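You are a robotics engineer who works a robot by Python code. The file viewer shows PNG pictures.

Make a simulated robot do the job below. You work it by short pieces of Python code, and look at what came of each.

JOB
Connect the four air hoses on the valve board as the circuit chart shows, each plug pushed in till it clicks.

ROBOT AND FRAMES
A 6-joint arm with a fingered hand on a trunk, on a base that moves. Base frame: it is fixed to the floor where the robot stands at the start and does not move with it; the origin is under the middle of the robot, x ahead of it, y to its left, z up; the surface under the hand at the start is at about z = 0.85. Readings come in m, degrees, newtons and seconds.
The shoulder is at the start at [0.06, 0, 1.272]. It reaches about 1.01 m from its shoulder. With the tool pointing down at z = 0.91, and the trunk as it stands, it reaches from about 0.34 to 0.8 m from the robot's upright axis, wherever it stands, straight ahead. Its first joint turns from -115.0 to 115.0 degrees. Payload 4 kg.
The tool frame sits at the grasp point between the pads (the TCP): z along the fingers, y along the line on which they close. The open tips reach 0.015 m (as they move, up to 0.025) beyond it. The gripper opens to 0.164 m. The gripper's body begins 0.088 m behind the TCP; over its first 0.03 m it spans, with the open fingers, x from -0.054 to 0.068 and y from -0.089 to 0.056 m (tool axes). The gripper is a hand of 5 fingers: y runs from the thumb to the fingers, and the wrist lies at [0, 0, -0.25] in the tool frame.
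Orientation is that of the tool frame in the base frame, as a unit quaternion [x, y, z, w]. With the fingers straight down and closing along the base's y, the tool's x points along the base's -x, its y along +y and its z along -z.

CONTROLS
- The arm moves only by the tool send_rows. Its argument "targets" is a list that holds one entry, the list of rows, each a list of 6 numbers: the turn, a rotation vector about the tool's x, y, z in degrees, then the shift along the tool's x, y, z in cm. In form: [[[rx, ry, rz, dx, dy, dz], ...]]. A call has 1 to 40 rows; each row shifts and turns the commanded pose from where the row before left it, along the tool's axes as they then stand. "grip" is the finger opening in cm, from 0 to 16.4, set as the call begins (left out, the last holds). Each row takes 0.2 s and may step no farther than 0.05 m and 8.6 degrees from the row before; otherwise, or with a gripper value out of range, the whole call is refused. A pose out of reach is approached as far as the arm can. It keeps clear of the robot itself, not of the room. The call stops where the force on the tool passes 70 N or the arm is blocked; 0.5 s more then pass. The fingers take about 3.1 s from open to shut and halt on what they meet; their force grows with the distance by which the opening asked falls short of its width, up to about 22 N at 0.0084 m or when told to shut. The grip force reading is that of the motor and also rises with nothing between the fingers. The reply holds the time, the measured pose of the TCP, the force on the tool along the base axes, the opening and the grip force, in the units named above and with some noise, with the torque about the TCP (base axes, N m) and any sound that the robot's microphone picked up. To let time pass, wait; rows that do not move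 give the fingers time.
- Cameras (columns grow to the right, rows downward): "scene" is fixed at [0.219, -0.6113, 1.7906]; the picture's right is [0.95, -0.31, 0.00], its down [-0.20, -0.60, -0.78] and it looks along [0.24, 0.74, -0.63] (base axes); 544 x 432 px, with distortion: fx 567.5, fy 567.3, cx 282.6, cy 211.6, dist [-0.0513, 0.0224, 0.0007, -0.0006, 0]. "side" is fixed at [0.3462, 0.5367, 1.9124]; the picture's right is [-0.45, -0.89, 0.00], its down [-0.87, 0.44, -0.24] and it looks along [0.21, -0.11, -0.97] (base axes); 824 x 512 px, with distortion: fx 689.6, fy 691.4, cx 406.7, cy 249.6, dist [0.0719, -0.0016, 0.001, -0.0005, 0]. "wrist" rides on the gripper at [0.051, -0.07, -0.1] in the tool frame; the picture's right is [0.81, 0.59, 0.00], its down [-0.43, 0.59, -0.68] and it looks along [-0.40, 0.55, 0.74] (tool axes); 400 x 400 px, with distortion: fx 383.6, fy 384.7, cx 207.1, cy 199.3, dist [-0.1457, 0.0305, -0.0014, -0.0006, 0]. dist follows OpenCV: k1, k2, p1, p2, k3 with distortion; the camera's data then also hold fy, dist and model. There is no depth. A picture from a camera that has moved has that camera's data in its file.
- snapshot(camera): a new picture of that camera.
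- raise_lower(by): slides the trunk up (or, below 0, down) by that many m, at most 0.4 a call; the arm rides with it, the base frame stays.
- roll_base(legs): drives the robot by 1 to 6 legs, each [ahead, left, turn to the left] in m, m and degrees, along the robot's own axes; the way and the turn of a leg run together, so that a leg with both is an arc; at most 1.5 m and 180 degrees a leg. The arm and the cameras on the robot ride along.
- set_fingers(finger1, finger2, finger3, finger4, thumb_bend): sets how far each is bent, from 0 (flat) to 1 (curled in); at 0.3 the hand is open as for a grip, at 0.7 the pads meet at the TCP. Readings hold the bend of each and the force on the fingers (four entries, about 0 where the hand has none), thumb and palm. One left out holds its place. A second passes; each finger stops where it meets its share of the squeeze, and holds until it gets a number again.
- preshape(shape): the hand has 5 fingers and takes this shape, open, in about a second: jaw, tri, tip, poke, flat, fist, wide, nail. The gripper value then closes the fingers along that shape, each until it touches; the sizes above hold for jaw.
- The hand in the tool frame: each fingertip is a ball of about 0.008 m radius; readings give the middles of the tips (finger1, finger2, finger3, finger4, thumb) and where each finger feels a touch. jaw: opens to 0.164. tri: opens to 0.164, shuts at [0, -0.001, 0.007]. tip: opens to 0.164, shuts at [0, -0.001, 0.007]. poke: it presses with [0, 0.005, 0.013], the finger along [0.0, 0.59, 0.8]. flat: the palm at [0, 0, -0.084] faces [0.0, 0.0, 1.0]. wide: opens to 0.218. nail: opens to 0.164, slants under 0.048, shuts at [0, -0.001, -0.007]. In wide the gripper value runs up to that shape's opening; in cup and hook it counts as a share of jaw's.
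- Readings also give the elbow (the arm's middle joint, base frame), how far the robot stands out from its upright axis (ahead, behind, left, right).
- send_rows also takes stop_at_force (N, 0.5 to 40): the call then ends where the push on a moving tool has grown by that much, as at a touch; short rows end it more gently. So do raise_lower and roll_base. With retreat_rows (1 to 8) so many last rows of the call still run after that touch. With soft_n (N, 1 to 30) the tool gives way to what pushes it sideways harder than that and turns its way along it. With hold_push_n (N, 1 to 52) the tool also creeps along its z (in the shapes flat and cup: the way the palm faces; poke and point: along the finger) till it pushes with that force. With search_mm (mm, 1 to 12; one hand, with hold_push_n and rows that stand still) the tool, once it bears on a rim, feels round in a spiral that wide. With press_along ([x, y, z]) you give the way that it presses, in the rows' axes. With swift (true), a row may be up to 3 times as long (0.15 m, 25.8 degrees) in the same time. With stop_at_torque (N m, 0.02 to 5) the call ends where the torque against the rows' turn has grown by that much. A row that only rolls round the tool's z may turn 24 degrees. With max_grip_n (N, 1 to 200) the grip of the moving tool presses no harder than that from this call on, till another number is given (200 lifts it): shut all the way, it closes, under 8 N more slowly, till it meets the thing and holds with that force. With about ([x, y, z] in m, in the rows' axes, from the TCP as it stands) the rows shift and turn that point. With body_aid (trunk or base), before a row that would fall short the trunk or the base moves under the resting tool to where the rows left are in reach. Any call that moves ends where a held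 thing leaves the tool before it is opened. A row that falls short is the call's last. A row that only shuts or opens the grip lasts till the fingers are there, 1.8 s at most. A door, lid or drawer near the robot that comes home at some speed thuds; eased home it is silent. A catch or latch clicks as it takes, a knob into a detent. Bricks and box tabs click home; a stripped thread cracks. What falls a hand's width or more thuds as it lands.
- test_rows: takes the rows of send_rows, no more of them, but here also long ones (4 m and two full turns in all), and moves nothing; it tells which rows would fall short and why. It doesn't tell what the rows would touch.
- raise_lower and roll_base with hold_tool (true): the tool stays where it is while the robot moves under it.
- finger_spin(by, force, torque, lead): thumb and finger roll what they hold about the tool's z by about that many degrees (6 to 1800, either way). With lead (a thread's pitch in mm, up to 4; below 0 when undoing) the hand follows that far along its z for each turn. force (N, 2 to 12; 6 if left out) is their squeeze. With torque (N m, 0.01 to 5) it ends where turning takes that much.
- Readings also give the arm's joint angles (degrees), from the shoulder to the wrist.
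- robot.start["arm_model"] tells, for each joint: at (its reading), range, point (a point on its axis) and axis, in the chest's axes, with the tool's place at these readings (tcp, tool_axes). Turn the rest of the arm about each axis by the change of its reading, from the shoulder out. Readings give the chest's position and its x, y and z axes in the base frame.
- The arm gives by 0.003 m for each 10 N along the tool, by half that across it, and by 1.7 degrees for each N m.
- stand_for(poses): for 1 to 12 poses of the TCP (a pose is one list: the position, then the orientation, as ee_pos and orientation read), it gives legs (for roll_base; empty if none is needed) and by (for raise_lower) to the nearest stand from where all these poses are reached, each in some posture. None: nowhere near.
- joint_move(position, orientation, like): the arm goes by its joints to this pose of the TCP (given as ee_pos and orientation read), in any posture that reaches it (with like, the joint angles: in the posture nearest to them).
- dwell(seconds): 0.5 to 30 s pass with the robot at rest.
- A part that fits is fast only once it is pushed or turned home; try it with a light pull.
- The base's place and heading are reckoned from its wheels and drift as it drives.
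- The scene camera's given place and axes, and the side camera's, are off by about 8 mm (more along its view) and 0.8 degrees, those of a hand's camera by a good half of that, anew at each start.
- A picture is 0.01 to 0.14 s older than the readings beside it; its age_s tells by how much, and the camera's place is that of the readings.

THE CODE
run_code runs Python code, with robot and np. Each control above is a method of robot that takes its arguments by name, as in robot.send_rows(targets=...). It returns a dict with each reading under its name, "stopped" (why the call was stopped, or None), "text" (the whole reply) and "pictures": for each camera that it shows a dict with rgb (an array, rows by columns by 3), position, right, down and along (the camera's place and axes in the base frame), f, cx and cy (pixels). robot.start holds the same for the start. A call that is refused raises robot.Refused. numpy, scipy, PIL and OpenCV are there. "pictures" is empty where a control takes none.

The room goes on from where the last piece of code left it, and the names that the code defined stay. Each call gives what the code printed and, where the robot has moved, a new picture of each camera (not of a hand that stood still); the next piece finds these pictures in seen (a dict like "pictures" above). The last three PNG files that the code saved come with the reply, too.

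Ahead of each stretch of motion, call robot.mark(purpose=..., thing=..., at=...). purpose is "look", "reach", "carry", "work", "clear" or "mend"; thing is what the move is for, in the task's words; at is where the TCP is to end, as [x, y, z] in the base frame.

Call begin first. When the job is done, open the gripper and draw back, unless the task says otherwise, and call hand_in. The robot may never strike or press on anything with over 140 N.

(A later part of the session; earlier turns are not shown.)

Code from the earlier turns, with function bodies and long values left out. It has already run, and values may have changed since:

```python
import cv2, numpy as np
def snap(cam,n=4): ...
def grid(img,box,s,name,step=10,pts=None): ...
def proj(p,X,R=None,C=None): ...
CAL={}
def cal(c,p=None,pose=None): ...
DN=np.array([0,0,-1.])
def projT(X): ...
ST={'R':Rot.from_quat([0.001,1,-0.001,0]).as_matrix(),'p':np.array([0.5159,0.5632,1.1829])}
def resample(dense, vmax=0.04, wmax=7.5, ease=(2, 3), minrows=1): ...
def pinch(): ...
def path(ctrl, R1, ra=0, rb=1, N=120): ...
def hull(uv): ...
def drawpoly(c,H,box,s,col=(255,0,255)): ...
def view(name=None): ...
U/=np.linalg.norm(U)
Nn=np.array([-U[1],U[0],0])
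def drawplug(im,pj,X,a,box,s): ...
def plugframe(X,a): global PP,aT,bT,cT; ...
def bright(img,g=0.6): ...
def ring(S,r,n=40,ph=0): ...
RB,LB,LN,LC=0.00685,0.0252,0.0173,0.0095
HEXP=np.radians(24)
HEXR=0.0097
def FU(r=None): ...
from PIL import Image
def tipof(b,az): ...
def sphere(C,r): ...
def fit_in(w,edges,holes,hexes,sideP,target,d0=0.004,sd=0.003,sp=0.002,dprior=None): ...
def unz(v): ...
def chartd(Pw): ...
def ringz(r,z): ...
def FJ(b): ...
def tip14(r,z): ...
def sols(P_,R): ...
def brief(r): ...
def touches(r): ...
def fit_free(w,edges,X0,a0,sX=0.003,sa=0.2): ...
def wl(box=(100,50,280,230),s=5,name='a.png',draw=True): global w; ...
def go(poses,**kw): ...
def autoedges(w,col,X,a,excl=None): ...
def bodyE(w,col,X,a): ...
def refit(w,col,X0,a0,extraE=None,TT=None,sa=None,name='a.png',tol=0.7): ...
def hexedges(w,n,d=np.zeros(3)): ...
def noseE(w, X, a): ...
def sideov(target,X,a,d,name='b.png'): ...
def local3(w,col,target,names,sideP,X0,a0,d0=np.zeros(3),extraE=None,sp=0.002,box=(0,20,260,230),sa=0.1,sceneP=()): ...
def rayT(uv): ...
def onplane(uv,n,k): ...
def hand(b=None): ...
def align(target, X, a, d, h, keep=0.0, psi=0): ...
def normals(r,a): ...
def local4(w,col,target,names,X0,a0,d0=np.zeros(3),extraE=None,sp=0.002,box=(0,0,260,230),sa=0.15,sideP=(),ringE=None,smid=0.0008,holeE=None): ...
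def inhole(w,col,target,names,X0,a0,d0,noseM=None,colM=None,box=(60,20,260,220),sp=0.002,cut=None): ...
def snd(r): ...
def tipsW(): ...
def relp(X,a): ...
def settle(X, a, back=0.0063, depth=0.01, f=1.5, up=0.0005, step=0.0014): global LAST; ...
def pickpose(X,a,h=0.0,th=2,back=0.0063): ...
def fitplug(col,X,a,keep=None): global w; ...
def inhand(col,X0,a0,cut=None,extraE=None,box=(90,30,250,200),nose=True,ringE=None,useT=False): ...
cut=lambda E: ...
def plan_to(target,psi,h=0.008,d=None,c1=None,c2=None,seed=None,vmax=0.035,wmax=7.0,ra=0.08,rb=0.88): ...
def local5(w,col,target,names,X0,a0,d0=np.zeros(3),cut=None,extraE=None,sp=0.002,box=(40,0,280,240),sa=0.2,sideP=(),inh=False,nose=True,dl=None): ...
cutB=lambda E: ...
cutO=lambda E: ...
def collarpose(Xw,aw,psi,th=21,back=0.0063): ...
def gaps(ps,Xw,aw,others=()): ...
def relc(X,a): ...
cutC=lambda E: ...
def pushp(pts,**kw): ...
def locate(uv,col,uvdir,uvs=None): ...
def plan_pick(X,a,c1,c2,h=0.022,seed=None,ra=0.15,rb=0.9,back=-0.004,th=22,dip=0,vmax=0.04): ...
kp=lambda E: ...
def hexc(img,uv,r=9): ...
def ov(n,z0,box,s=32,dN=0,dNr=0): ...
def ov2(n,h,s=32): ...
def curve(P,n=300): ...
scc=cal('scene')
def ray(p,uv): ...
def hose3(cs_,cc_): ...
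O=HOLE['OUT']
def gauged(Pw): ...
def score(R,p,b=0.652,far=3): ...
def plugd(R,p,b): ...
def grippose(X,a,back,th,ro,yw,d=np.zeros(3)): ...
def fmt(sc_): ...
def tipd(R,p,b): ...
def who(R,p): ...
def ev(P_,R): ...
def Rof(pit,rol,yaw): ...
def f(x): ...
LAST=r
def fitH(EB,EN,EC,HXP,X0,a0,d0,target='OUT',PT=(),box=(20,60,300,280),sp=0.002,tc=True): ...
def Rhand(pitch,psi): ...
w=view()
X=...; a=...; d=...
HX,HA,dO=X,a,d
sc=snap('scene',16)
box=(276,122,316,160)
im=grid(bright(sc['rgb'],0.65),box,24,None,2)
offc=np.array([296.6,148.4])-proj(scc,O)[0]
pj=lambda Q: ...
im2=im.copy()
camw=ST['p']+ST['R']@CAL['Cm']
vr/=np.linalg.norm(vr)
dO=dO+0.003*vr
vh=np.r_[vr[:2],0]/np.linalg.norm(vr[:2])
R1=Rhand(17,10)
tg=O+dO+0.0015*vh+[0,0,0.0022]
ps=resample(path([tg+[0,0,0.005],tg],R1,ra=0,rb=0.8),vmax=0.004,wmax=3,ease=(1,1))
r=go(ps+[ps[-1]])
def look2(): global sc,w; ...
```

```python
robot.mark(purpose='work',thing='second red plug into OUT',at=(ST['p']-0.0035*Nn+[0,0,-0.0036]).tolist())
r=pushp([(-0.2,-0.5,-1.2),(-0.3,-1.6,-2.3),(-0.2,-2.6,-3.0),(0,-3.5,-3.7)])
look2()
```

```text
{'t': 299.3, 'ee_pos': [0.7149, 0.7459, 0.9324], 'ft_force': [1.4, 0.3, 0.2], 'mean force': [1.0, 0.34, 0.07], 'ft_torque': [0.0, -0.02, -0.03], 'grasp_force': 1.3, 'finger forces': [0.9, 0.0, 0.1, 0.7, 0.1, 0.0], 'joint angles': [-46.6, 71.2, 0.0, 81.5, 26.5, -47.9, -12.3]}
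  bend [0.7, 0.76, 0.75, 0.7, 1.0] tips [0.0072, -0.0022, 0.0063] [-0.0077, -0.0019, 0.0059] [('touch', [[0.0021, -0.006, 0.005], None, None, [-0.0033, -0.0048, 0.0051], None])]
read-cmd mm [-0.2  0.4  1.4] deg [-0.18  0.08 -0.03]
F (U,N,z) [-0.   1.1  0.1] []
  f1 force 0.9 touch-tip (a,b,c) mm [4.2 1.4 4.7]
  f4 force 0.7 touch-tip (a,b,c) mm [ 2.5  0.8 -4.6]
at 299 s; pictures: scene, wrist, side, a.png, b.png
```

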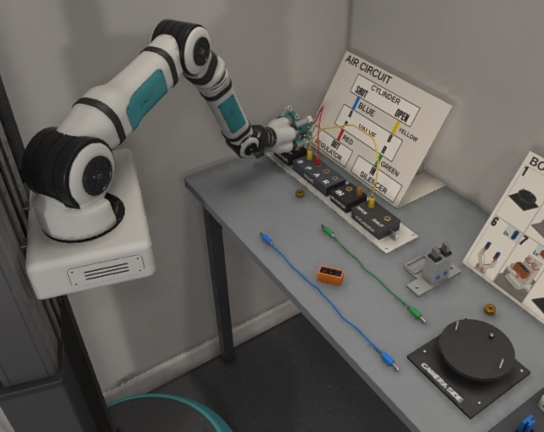

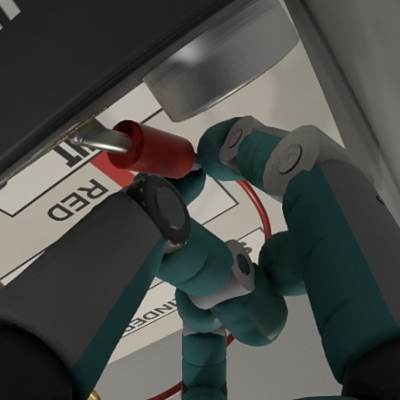

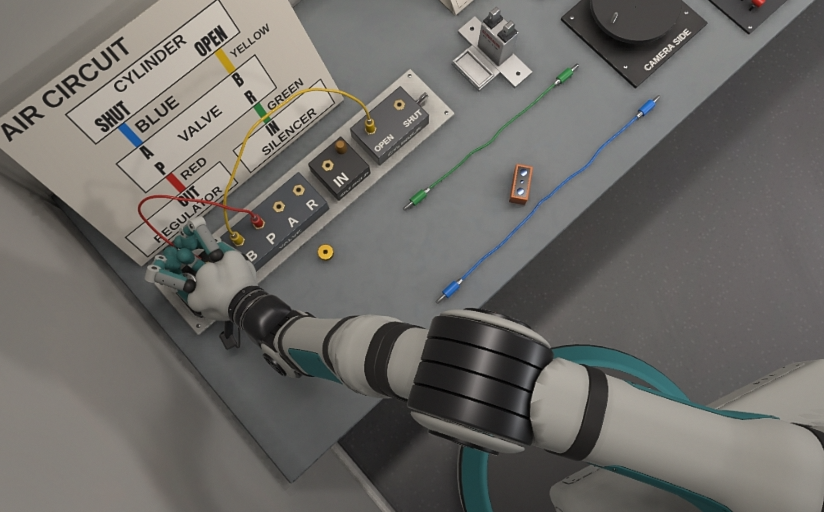

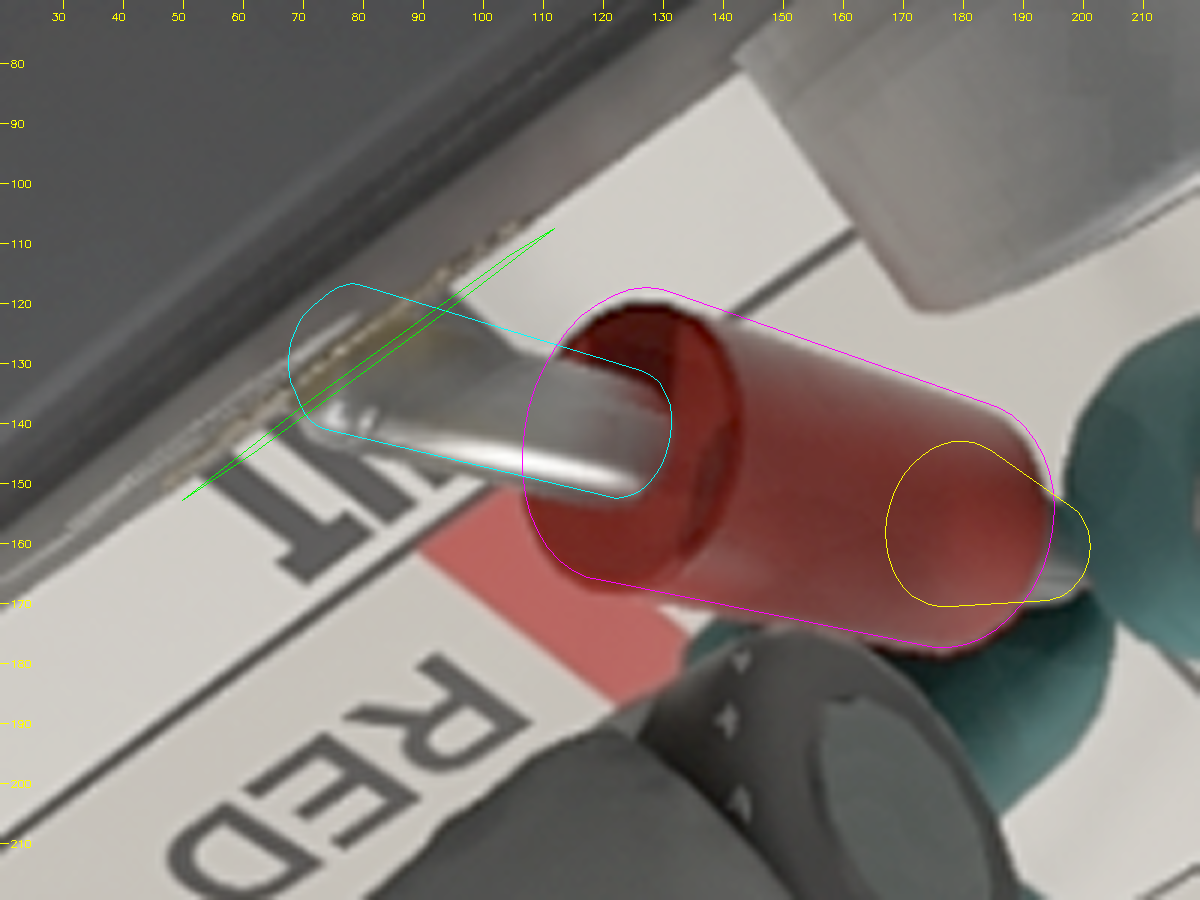

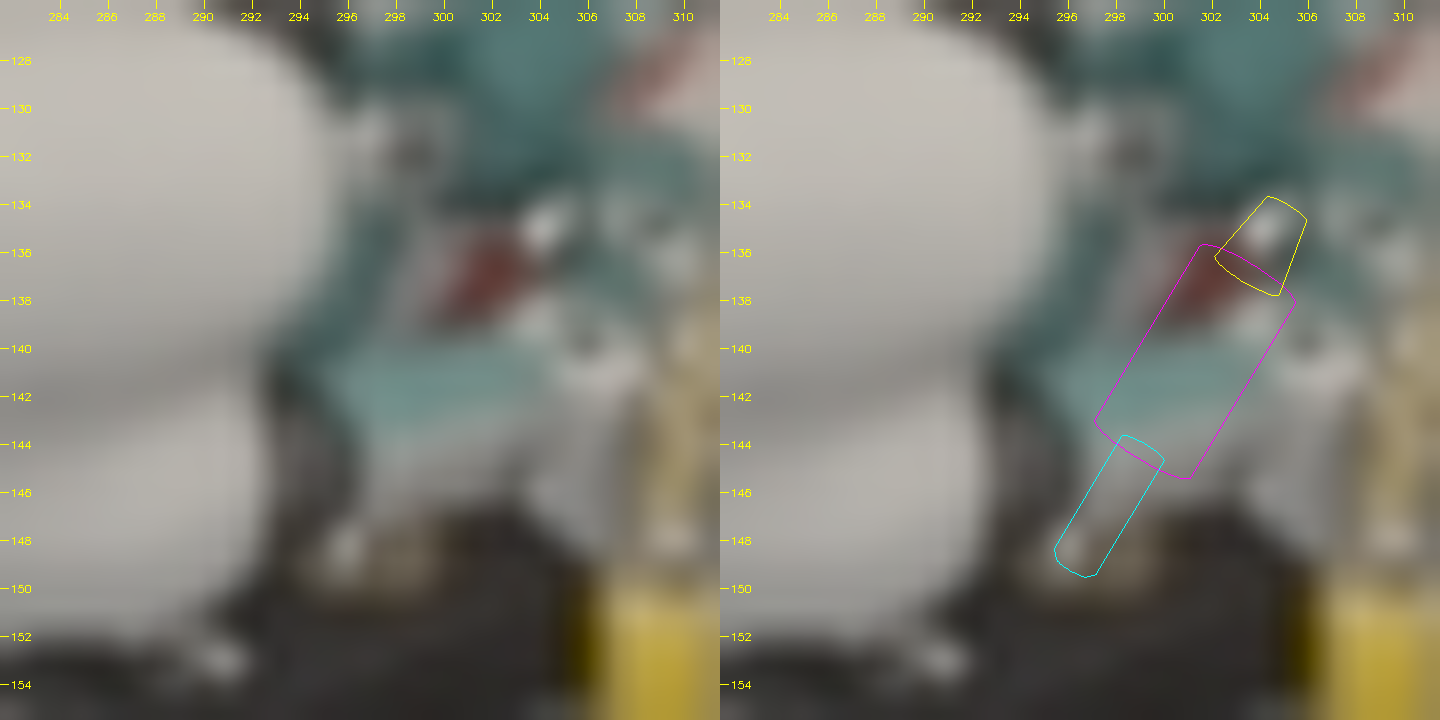

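```python
PM=np.array(LAST['fingertips'])[[0,3]].mean(0);plugframe(PM,HA)
tip0=O+dO+0.0004*U-0.0017*Nn+[0,0,0.0002];v0=pinch()-tip0;r0=np.linalg.norm(v0);u0=v0/r0;sl0=np.degrees(np.arcsin(u0[2]));hz=np.r_[u0[:2],0]/np.linalg.norm(u0[:2]);print(r0,sl0,unz(hz*0.1))
def arcpose(sl):
    k=(sl-sl0)/(90-sl0);tip=O+dO+(1-k)*(0.0004*U-0.0017*Nn)+[0,0,np.interp(sl,[sl0,50,65,80,90],[0.0002,-0.0006,-0.0016,-0.003,-0.004])]
    P_=tip+(r0-0.0015*min(1,2.5*k))*(np.cos(np.radians(sl))*hz+np.sin(np.radians(sl))*np.array([0,0,1]));R=Rhand(17+4*k,10+3*k);return R,P_-R@PM
ps=[arcpose(s_) for s_ in (sl0+2,sl0+6,sl0+11,sl0+16,sl0+21,sl0+25,sl0+27)]
for R_,p_ in ps: print(unz(p_+R_@PM-O-dO),fmt(score(R_,p_-dO,0.7,7)))
robot.mark(purpose='work',thing='second red plug, stood up in OUT',at=ps[-1][1].tolist())
r=go(ps+[ps[-1]]*2);print(FU(r));normals(r,HA)
look2()
```

```text
0.05253628946299205 38.763637615420826 [-28.9  95.7   0. ]
[-11.1  36.4  34.3] {'g': 11.1, 'blk': 14.1, 'hose': 10.3, 'wall': 61.5, 'chart': 60.5}
[-10.3  33.9  36.5] {'g': 13.3, 'blk': 16.9, 'hose': 11.5, 'wall': 62.5, 'chart': 63.7}
[-9.3 30.7 38.9] {'g': 15.8, 'blk': 20.0, 'hose': 13.1, 'wall': 63.7, 'chart': 67.7}
[-8.3 27.2 41. ] {'g': 18.1, 'blk': 22.8, 'hose': 14.9, 'wall': 65.0, 'chart': 71.7}
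[-7.2 23.6 42.8] {'g': 20.0, 'blk': 25.3, 'hose': 16.7, 'wall': 66.4, 'chart': 75.7}
[-6.3 20.7 44.3] {'g': 21.4, 'blk': 27.1, 'hose': 18.2, 'wall': 67.4, 'chart': 78.8}
[-5.9 19.3 44.9] {'g': 22.1, 'blk': 27.9, 'hose': 19.0, 'wall': 68.0, 'chart': 80.4}
{'t': 301.2, 'ee_pos': [0.6992, 0.7357, 0.9441], 'ft_force': [2.0, 1.4, 3.7], 'mean force': [2.44, 1.62, 3.99], 'ft_torque': [0.01, -0.07, 0.0], 'grasp_force': 1.0, 'finger forces': [1.1, 0.1, 0.0, 1.1, 0.0, 0.0], 'joint angles': [-46.4, 66.8, 0.0, 87.6, 24.2, -47.3, -10.8]}
  bend [0.71, 0.76, 0.75, 0.7, 1.0] tips [0.0079, 0.0011, 0.0046] [-0.009, 0.0002, 0.0061] [('touch', [[0.0015, -0.0029, 0.0062], None, None, [-0.0042, -0.0033, 0.0064], None])]
read-cmd mm [-0.1  0.7  1.2] deg [ 0.02 -0.12 -0.1 ]
[-0.9  2.8  4. ]
  f1 force 1.1 touch-tip (a,b,c) mm [2.8 3.9 6. ]
  f4 force 1.1 touch-tip (a,b,c) mm [ 2.3  2.  -5.1]
at 301 s; pictures: scene, wrist, side, a.png, b.png
```

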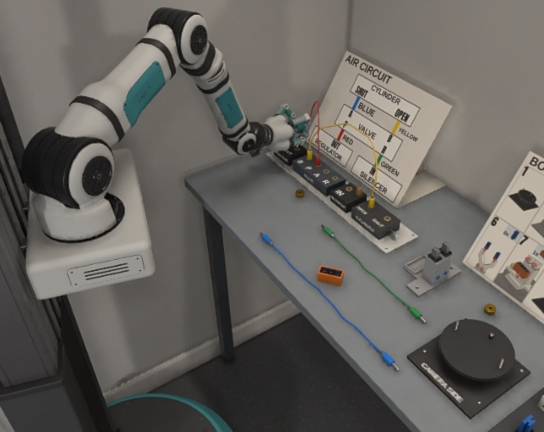

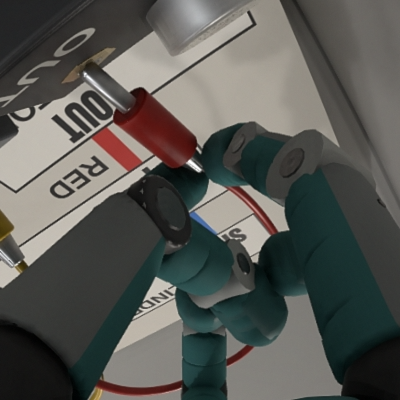

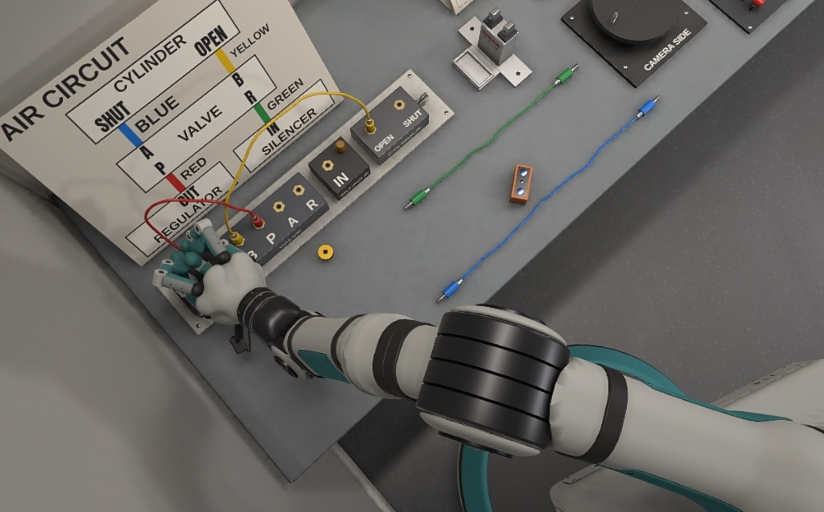

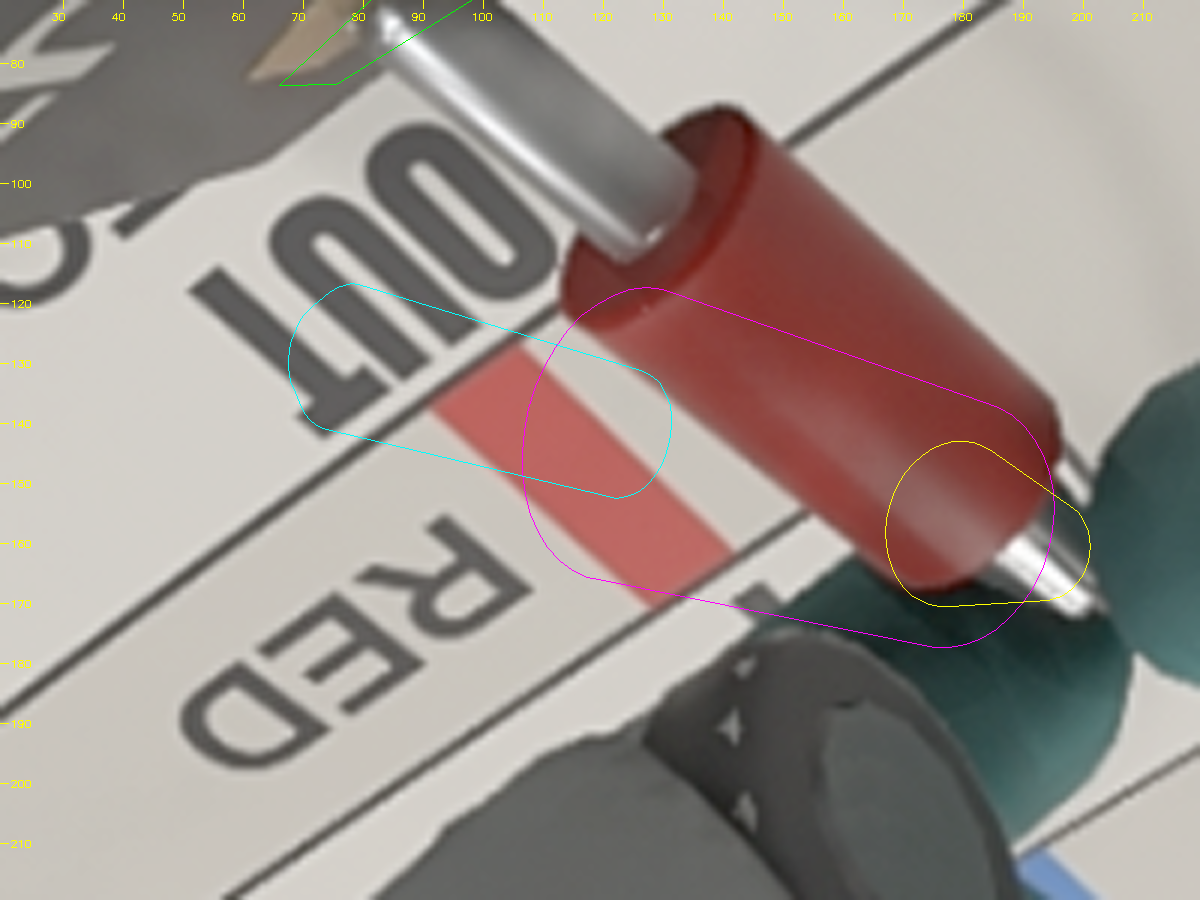

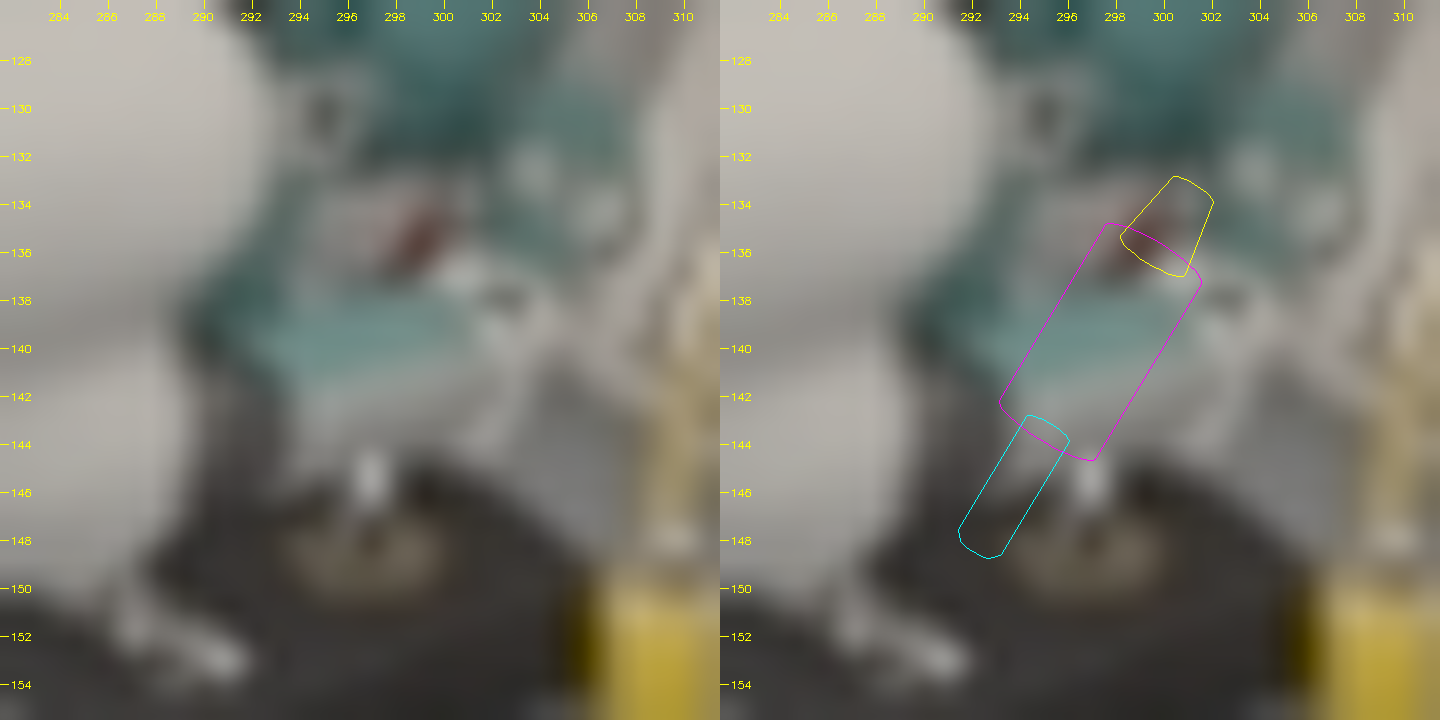

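```python
grid(bright(w['rgb'],0.6),(50,35,150,135),11,'b.png',5)
a0=ST['R'].T@(-(np.cos(np.radians(65))*hz+np.sin(np.radians(65))*np.array([0,0,1])));X0=np.array([0,-0.001,0.006])+a0*0.022
X,a,d=fitH([(139,87),(131,90.5),(113,117),(115,123),(140,140.5),(160,156.5),(172,167.5),(181,166),(196,144),(195,136.5),(170,113.5),(150,95)],
  [(84,77.5),(100,93.5),(115,106.5),(108,72.5),(120,82.5)],[(200,172),(190,168)],[(61,83),(78,78)],X0,a0,dO,PT=[(LB/2,(129,105.5),1.0)],box=(30,30,270,230),sp=0.0015)
normals(LAST,a)
```

```text
res 0.78 X [-0.0023 -0.0235  0.0042] az/el [-92.1  -7.9] d [0.7 4.2 1.1]
  behind ledge 12.2 radial 9.8 [ 9.4  0.1 -3. ]
  behind ledge 10.9 radial 7.6 [-7.5  0.5 -1.3]
dir [ 0.126 -0.437 -0.891] tip [ 0.7 -1.6 -0.4] rear [-4.7 17.  37.4]
  f1 force 1.1 touch-tip (a,b,c) mm [4.  2.2 6.3]
  f4 force 1.1 touch-tip (a,b,c) mm [ 3.3  0.8 -4.9]
at 301 s; pictures: b.png, a.png
```

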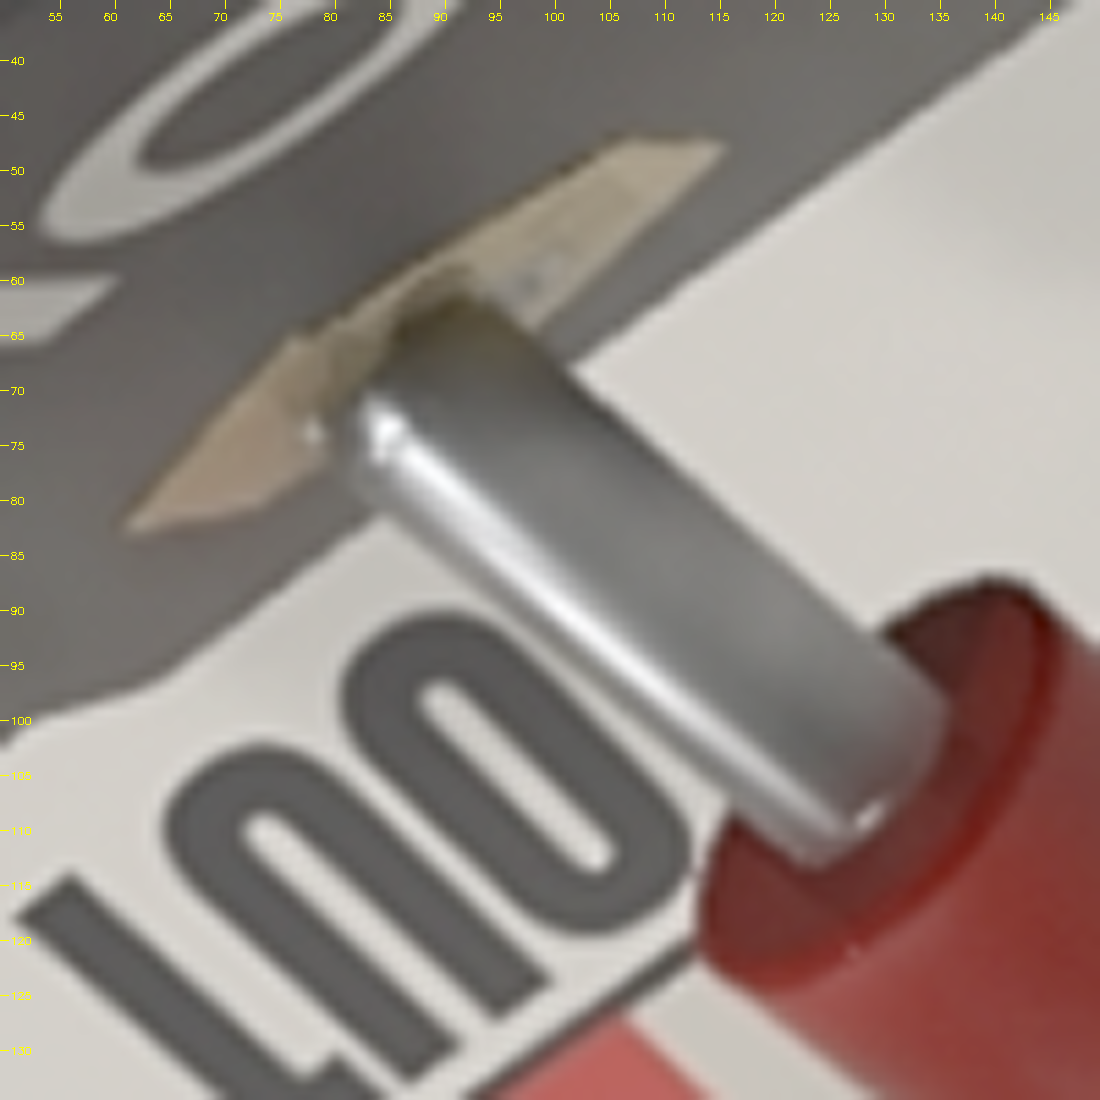

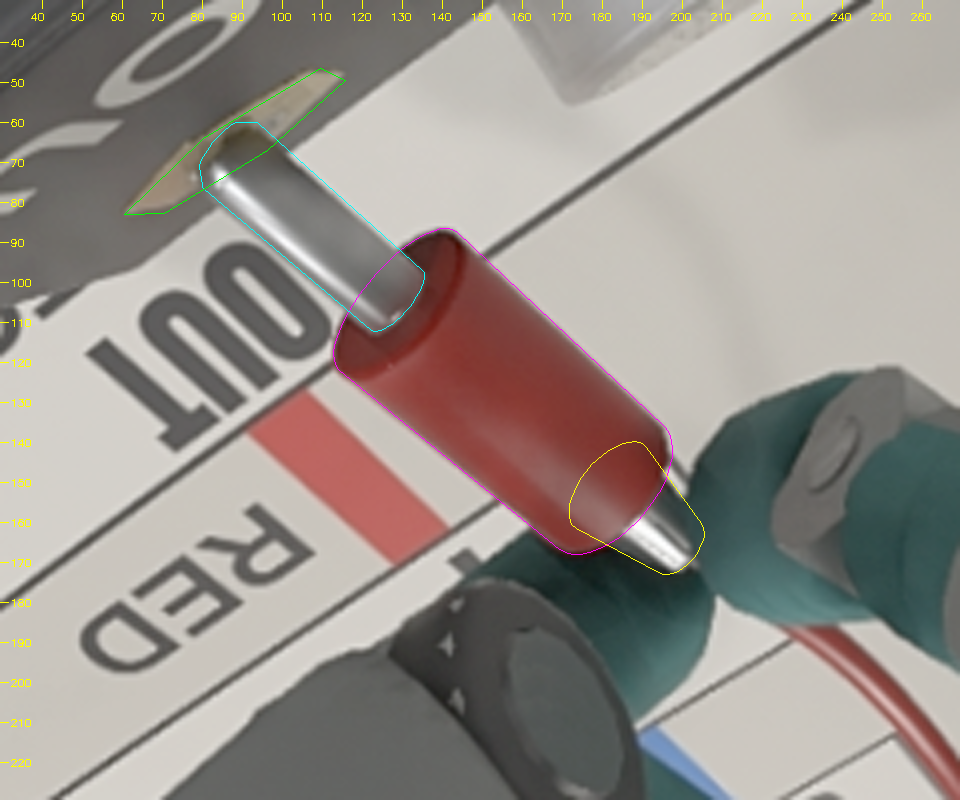

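```python
HX,HA=X,a;dO=0.5*(dO+d)
plugframe(PM,HA);v0=pinch()-(O+dO);print(unz(v0))
ps=[]
for k in (0.08,0.25,0.45,0.65,0.85,1.0):
    sl=np.radians(65+k*26);P_=O+dO+np.r_[v0[:2],0]*np.cos(sl)/np.cos(np.radians(65))+[0,0,np.sin(sl)*(v0[2]/np.sin(np.radians(65))+0.0012*min(1,3*k))];R=Rhand(19.1+1.9*k,11.6+1.4*k);ps.append((R,P_-R@PM));print(unz(P_-O-dO))
robot.mark(purpose='work',thing='second red plug, stood up in OUT',at=ps[-1][1].tolist())
r=go(ps+[ps[-1]]*2);print(FU(r));normals(r,ST['R'].T@DN)
w=view();sv=snap('side',8);ov2('OUT',-0.002);grid(bright(w['rgb'],0.6),(70,0,270,220),5,'a.png',10);
```

```text
[-6.4 19.5 45.4]
[-5.9 17.9 46.4]
[-4.8 14.6 48.3]
[-3.5 10.6 49.9]
[-2.1  6.5 50.7]
[-0.8  2.3 51.2]
[ 0.3 -0.8 51.2]
{'t': 302.9, 'ee_pos': [0.6801, 0.7235, 0.9497], 'ft_force': [1.1, 0.6, 5.7], 'mean force': [0.53, 0.55, 5.99], 'ft_torque': [0.02, -0.02, 0.0], 'grasp_force': 0.8, 'finger forces': [1.1, 0.0, 0.1, 0.8, 0.1, 0.0], 'joint angles': [-46.1, 63.2, 0.0, 93.4, 21.4, -47.4, -8.9]}
  bend [0.71, 0.76, 0.75, 0.7, 1.0] tips [0.008, 0.0019, 0.0058] [-0.0094, 0.0013, 0.0059] [('touch', [[0.0019, -0.0018, 0.0072], None, None, [-0.0041, -0.0017, 0.0069], None])]
read-cmd mm [-1.8  0.6  0.7] deg [ 0.07 -0.31  0.17]
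[-0.4  0.7  6. ]
  f1 force 1.1 touch-tip (a,b,c) mm [ 4.  -0.   6.1]
  f4 force 0.8 touch-tip (a,b,c) mm [ 3.2 -0.1 -5.3]
OUT [[202.93 264.78]]
OUT [[197.66 260.98]]
at 303 s; pictures: scene, wrist, side, b.png, a.png
```

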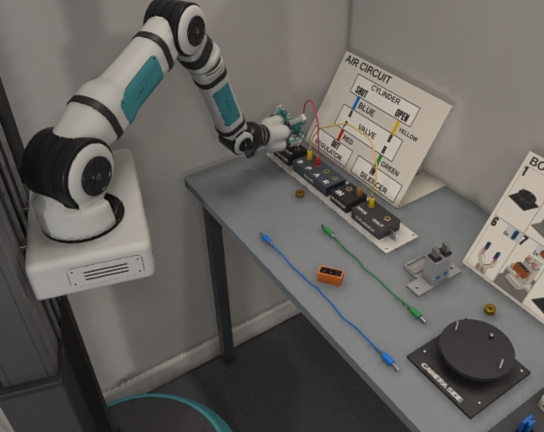

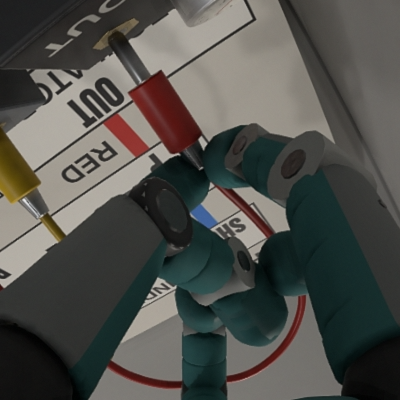

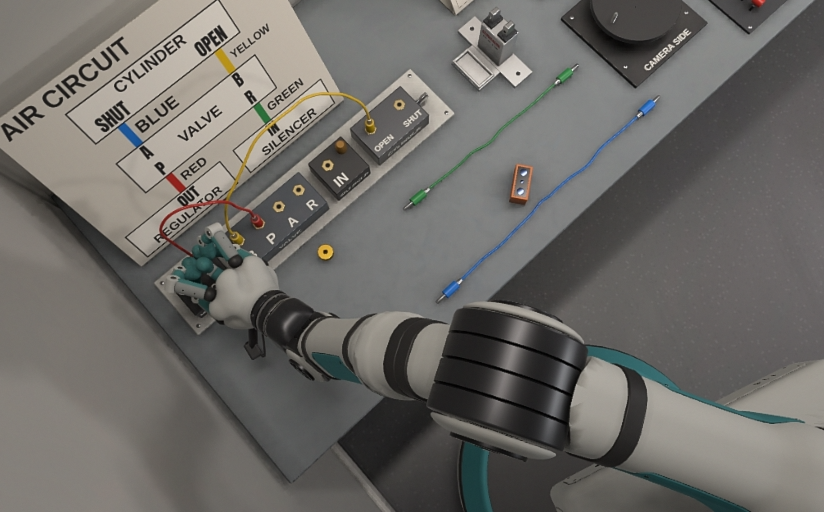

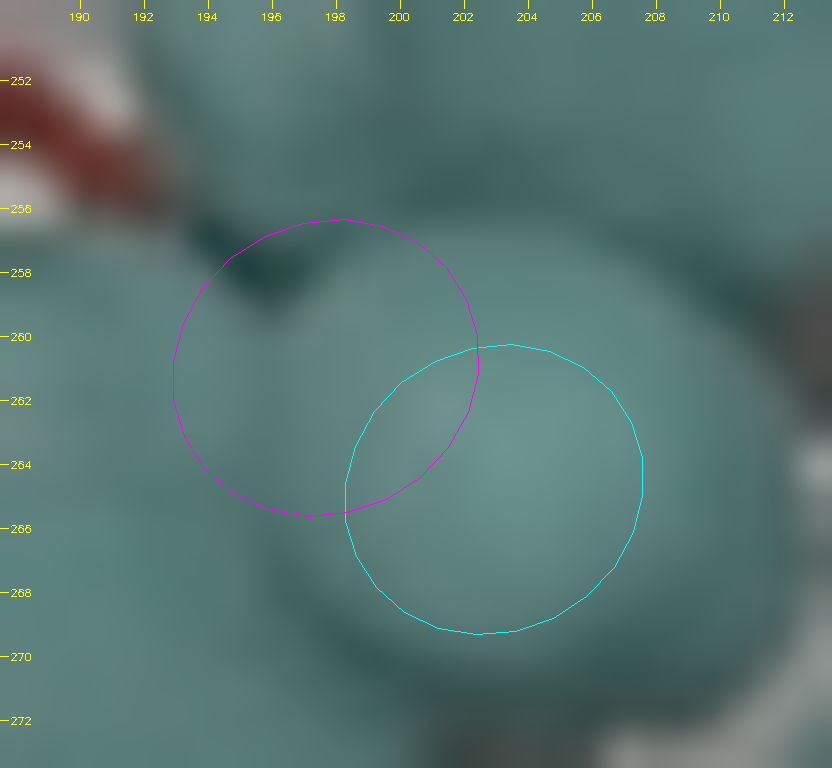

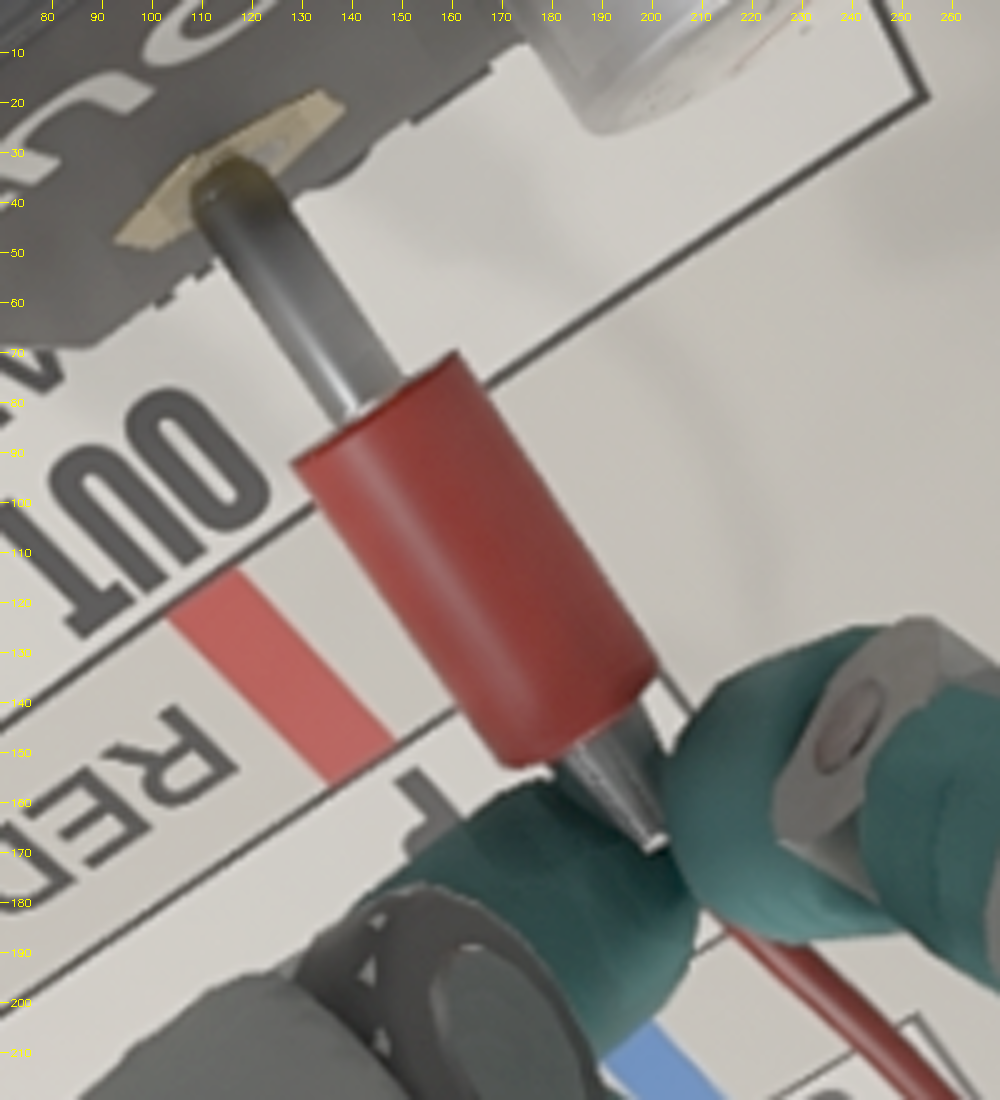

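```python
a0=ST['R'].T@DN;X0=np.array([0,0.001,0.006])+a0*0.024
X,a,d,e=local5(w,'red','OUT',[],X0,a0,dO,None,dl=0,sp=0.001,nose=False)
grid(np.clip((w['rgb'].astype(float)-30)*2.2,0,255).astype(np.uint8),(88,10,146,58),22,'c.png',4)
HX,HA=X,a
sc=snap('scene',16);box=(282,126,312,156);im=grid(bright(sc['rgb'],0.65),box,24,None,2)
im2=im.copy();drawplug(im2,lambda Q:proj(scc,ST['p']-dO+Q@w['est'][0].T)+offc,HX,HA,box,24);Image.fromarray(np.hstack([im,im2])).save('b.png')
```

```text
X [-0.0001 -0.0229  0.013 ] az/el [-87.7  13.7] shift [0.2 4.4 1.6] bias [1.  0.3 0. ] res 0.29 tips behind ledge 12.9 outside 1.2
  hole - tip [-0.1  5.7  0.3] sd [1.  1.3 1. ] nose dir U,N deg [-0.5 -7.5] sd el 0.9
at 303 s; pictures: a.png, c.png, b.png
```

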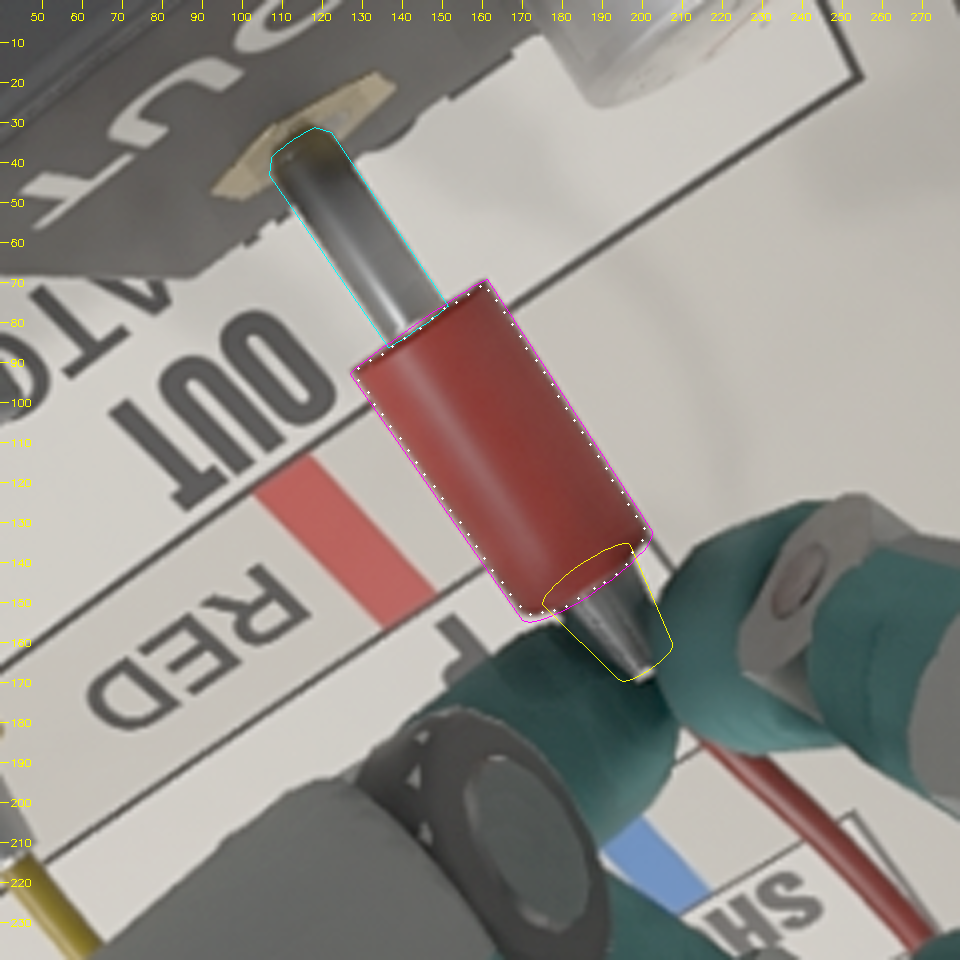

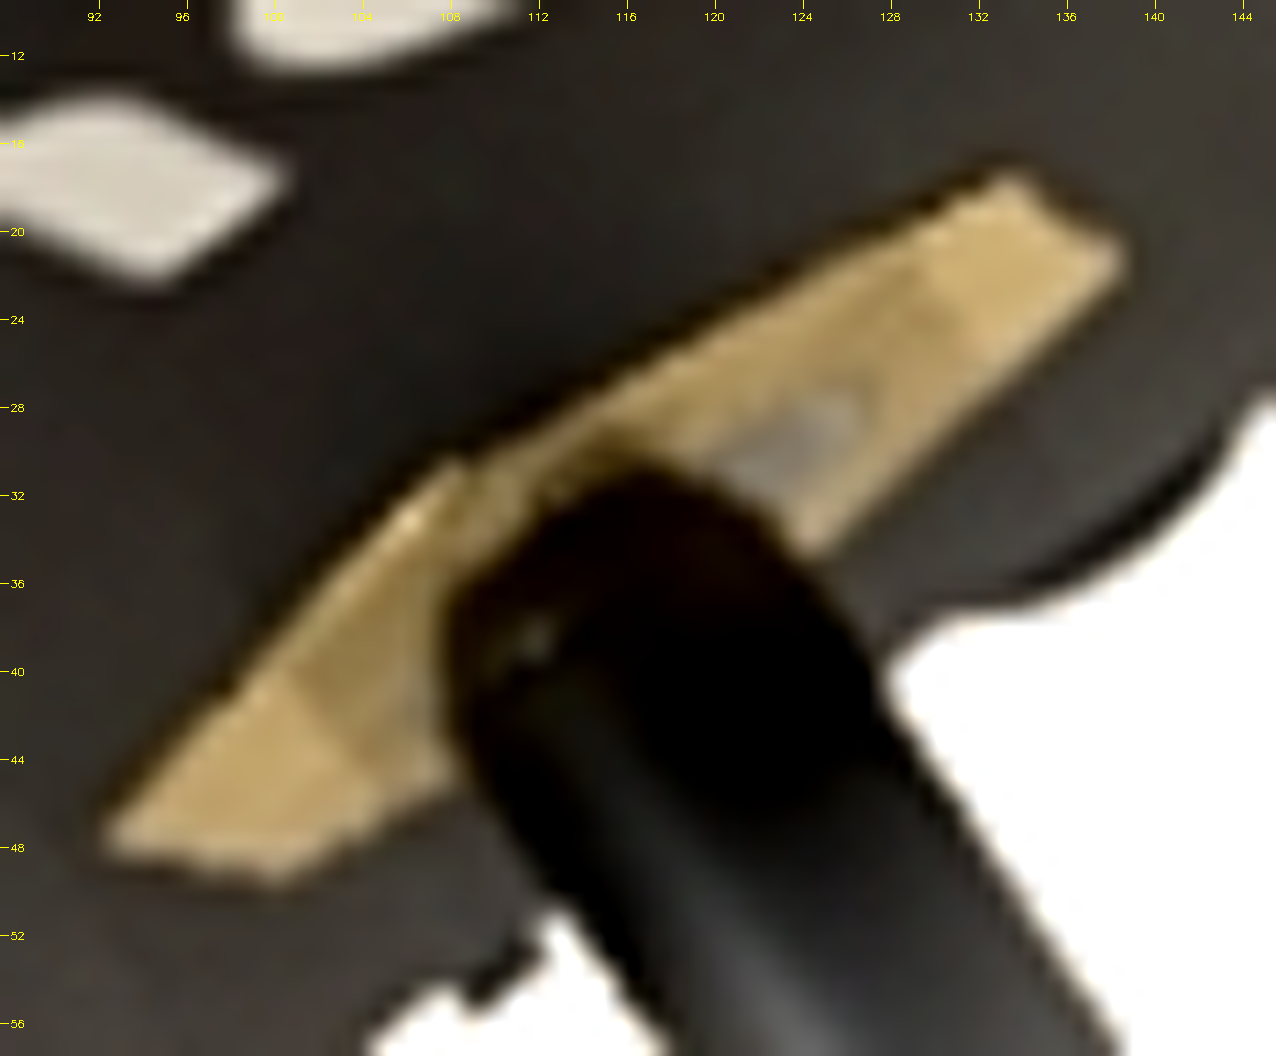

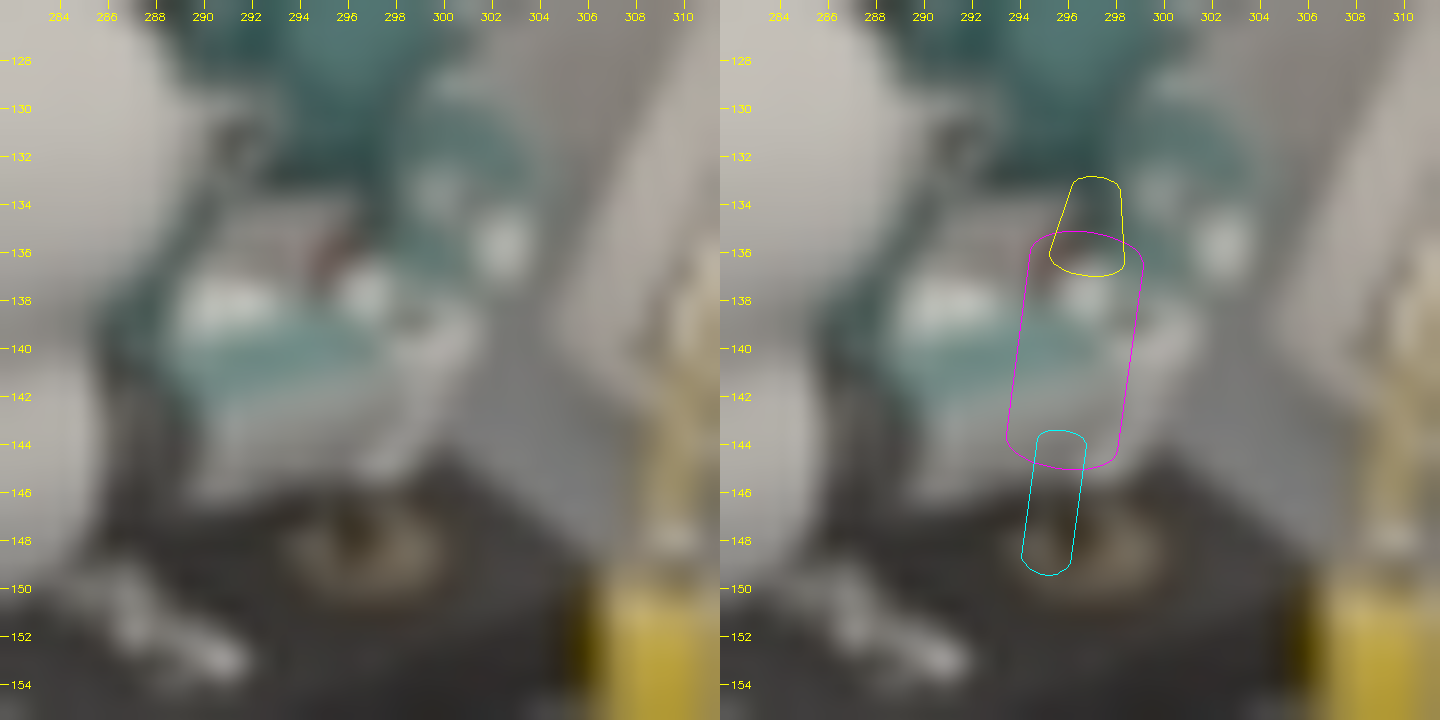

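```python
plugframe(PM,HA);P0=pinch();ps=[]
for dz,pit,dn in ((1.5,20.5,0),(3.0,19.3,0.2),(3.7,17.8,0.5),(3.7,16.3,0.8),(3.5,15,1.0)):
    R=Rhand(pit,13);ps.append((R,P0+[0,0,dz*1e-3]+dn*1e-3*(Nn-0.3*U)-R@PM))
robot.mark(purpose='work',thing='second red plug into OUT',at=ps[-1][1].tolist())
r=go(ps+[ps[-1]]*2);print(FU(r));normals(r,ST['R'].T@DN)
w=view()
X,a,d,e=local5(w,'red','OUT',[],HX,HA,dO,None,dl=0,sp=0.001,nose=False)
uv=projT((X+a*(LB/2+LN))[None])[0].round().astype(int)
grid(np.clip((w['rgb'].astype(float)-30)*2.2,0,255).astype(np.uint8),(uv[0]-30,max(uv[1]-26,0),uv[0]+30,uv[1]+24),20,'c.png',4);
```

```text
{'t': 304.1, 'stopped': 'stopped in row 4: the held thing left the tool; the commanded pose is now the measured one', 'ee_pos': [0.6809, 0.7232, 0.9527], 'ft_force': [0.4, 0.5, -0.2], 'ft_torque': [-0.01, -0.02, 0.0], 'grasp_force': 0.1, 'finger forces': [0.2, 0.0, 0.0, 0.5, 0.0, 0.1], 'joint angles': [-46.2, 63.9, 0.0, 93.6, 20.7, -50.4, -8.1]}
  bend [0.71, 0.76, 0.75, 0.69, 1.0] tips [0.007, -0.0009, 0.0063] [-0.0091, -0.0024, 0.0073] [('touch', [None, None, None, [-0.005, -0.0064, 0.0085], None])]
read-cmd mm [-1.2  0.2  0.5] deg [-0.11  0.05  0.01]
[-0.4  0.5 -0.2]
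  f4 force 0.5 touch-tip (a,b,c) mm [ 4.2 -0.1 -4.1]
X [-0.0049 -0.0243  0.0168] az/el [-90.    2.8] shift [0.2 4.4 1.6] bias [-0.06  0.3   0.  ] res 0.35 tips behind ledge 10.5 outside 8.9
  hole - tip [-5.3  5.1 -1.9] sd [1.1 2.  1.1] nose dir U,N deg [  3.5 -15.1] sd el 2.7
at 304 s; pictures: scene, wrist, side, a.png, c.png
```

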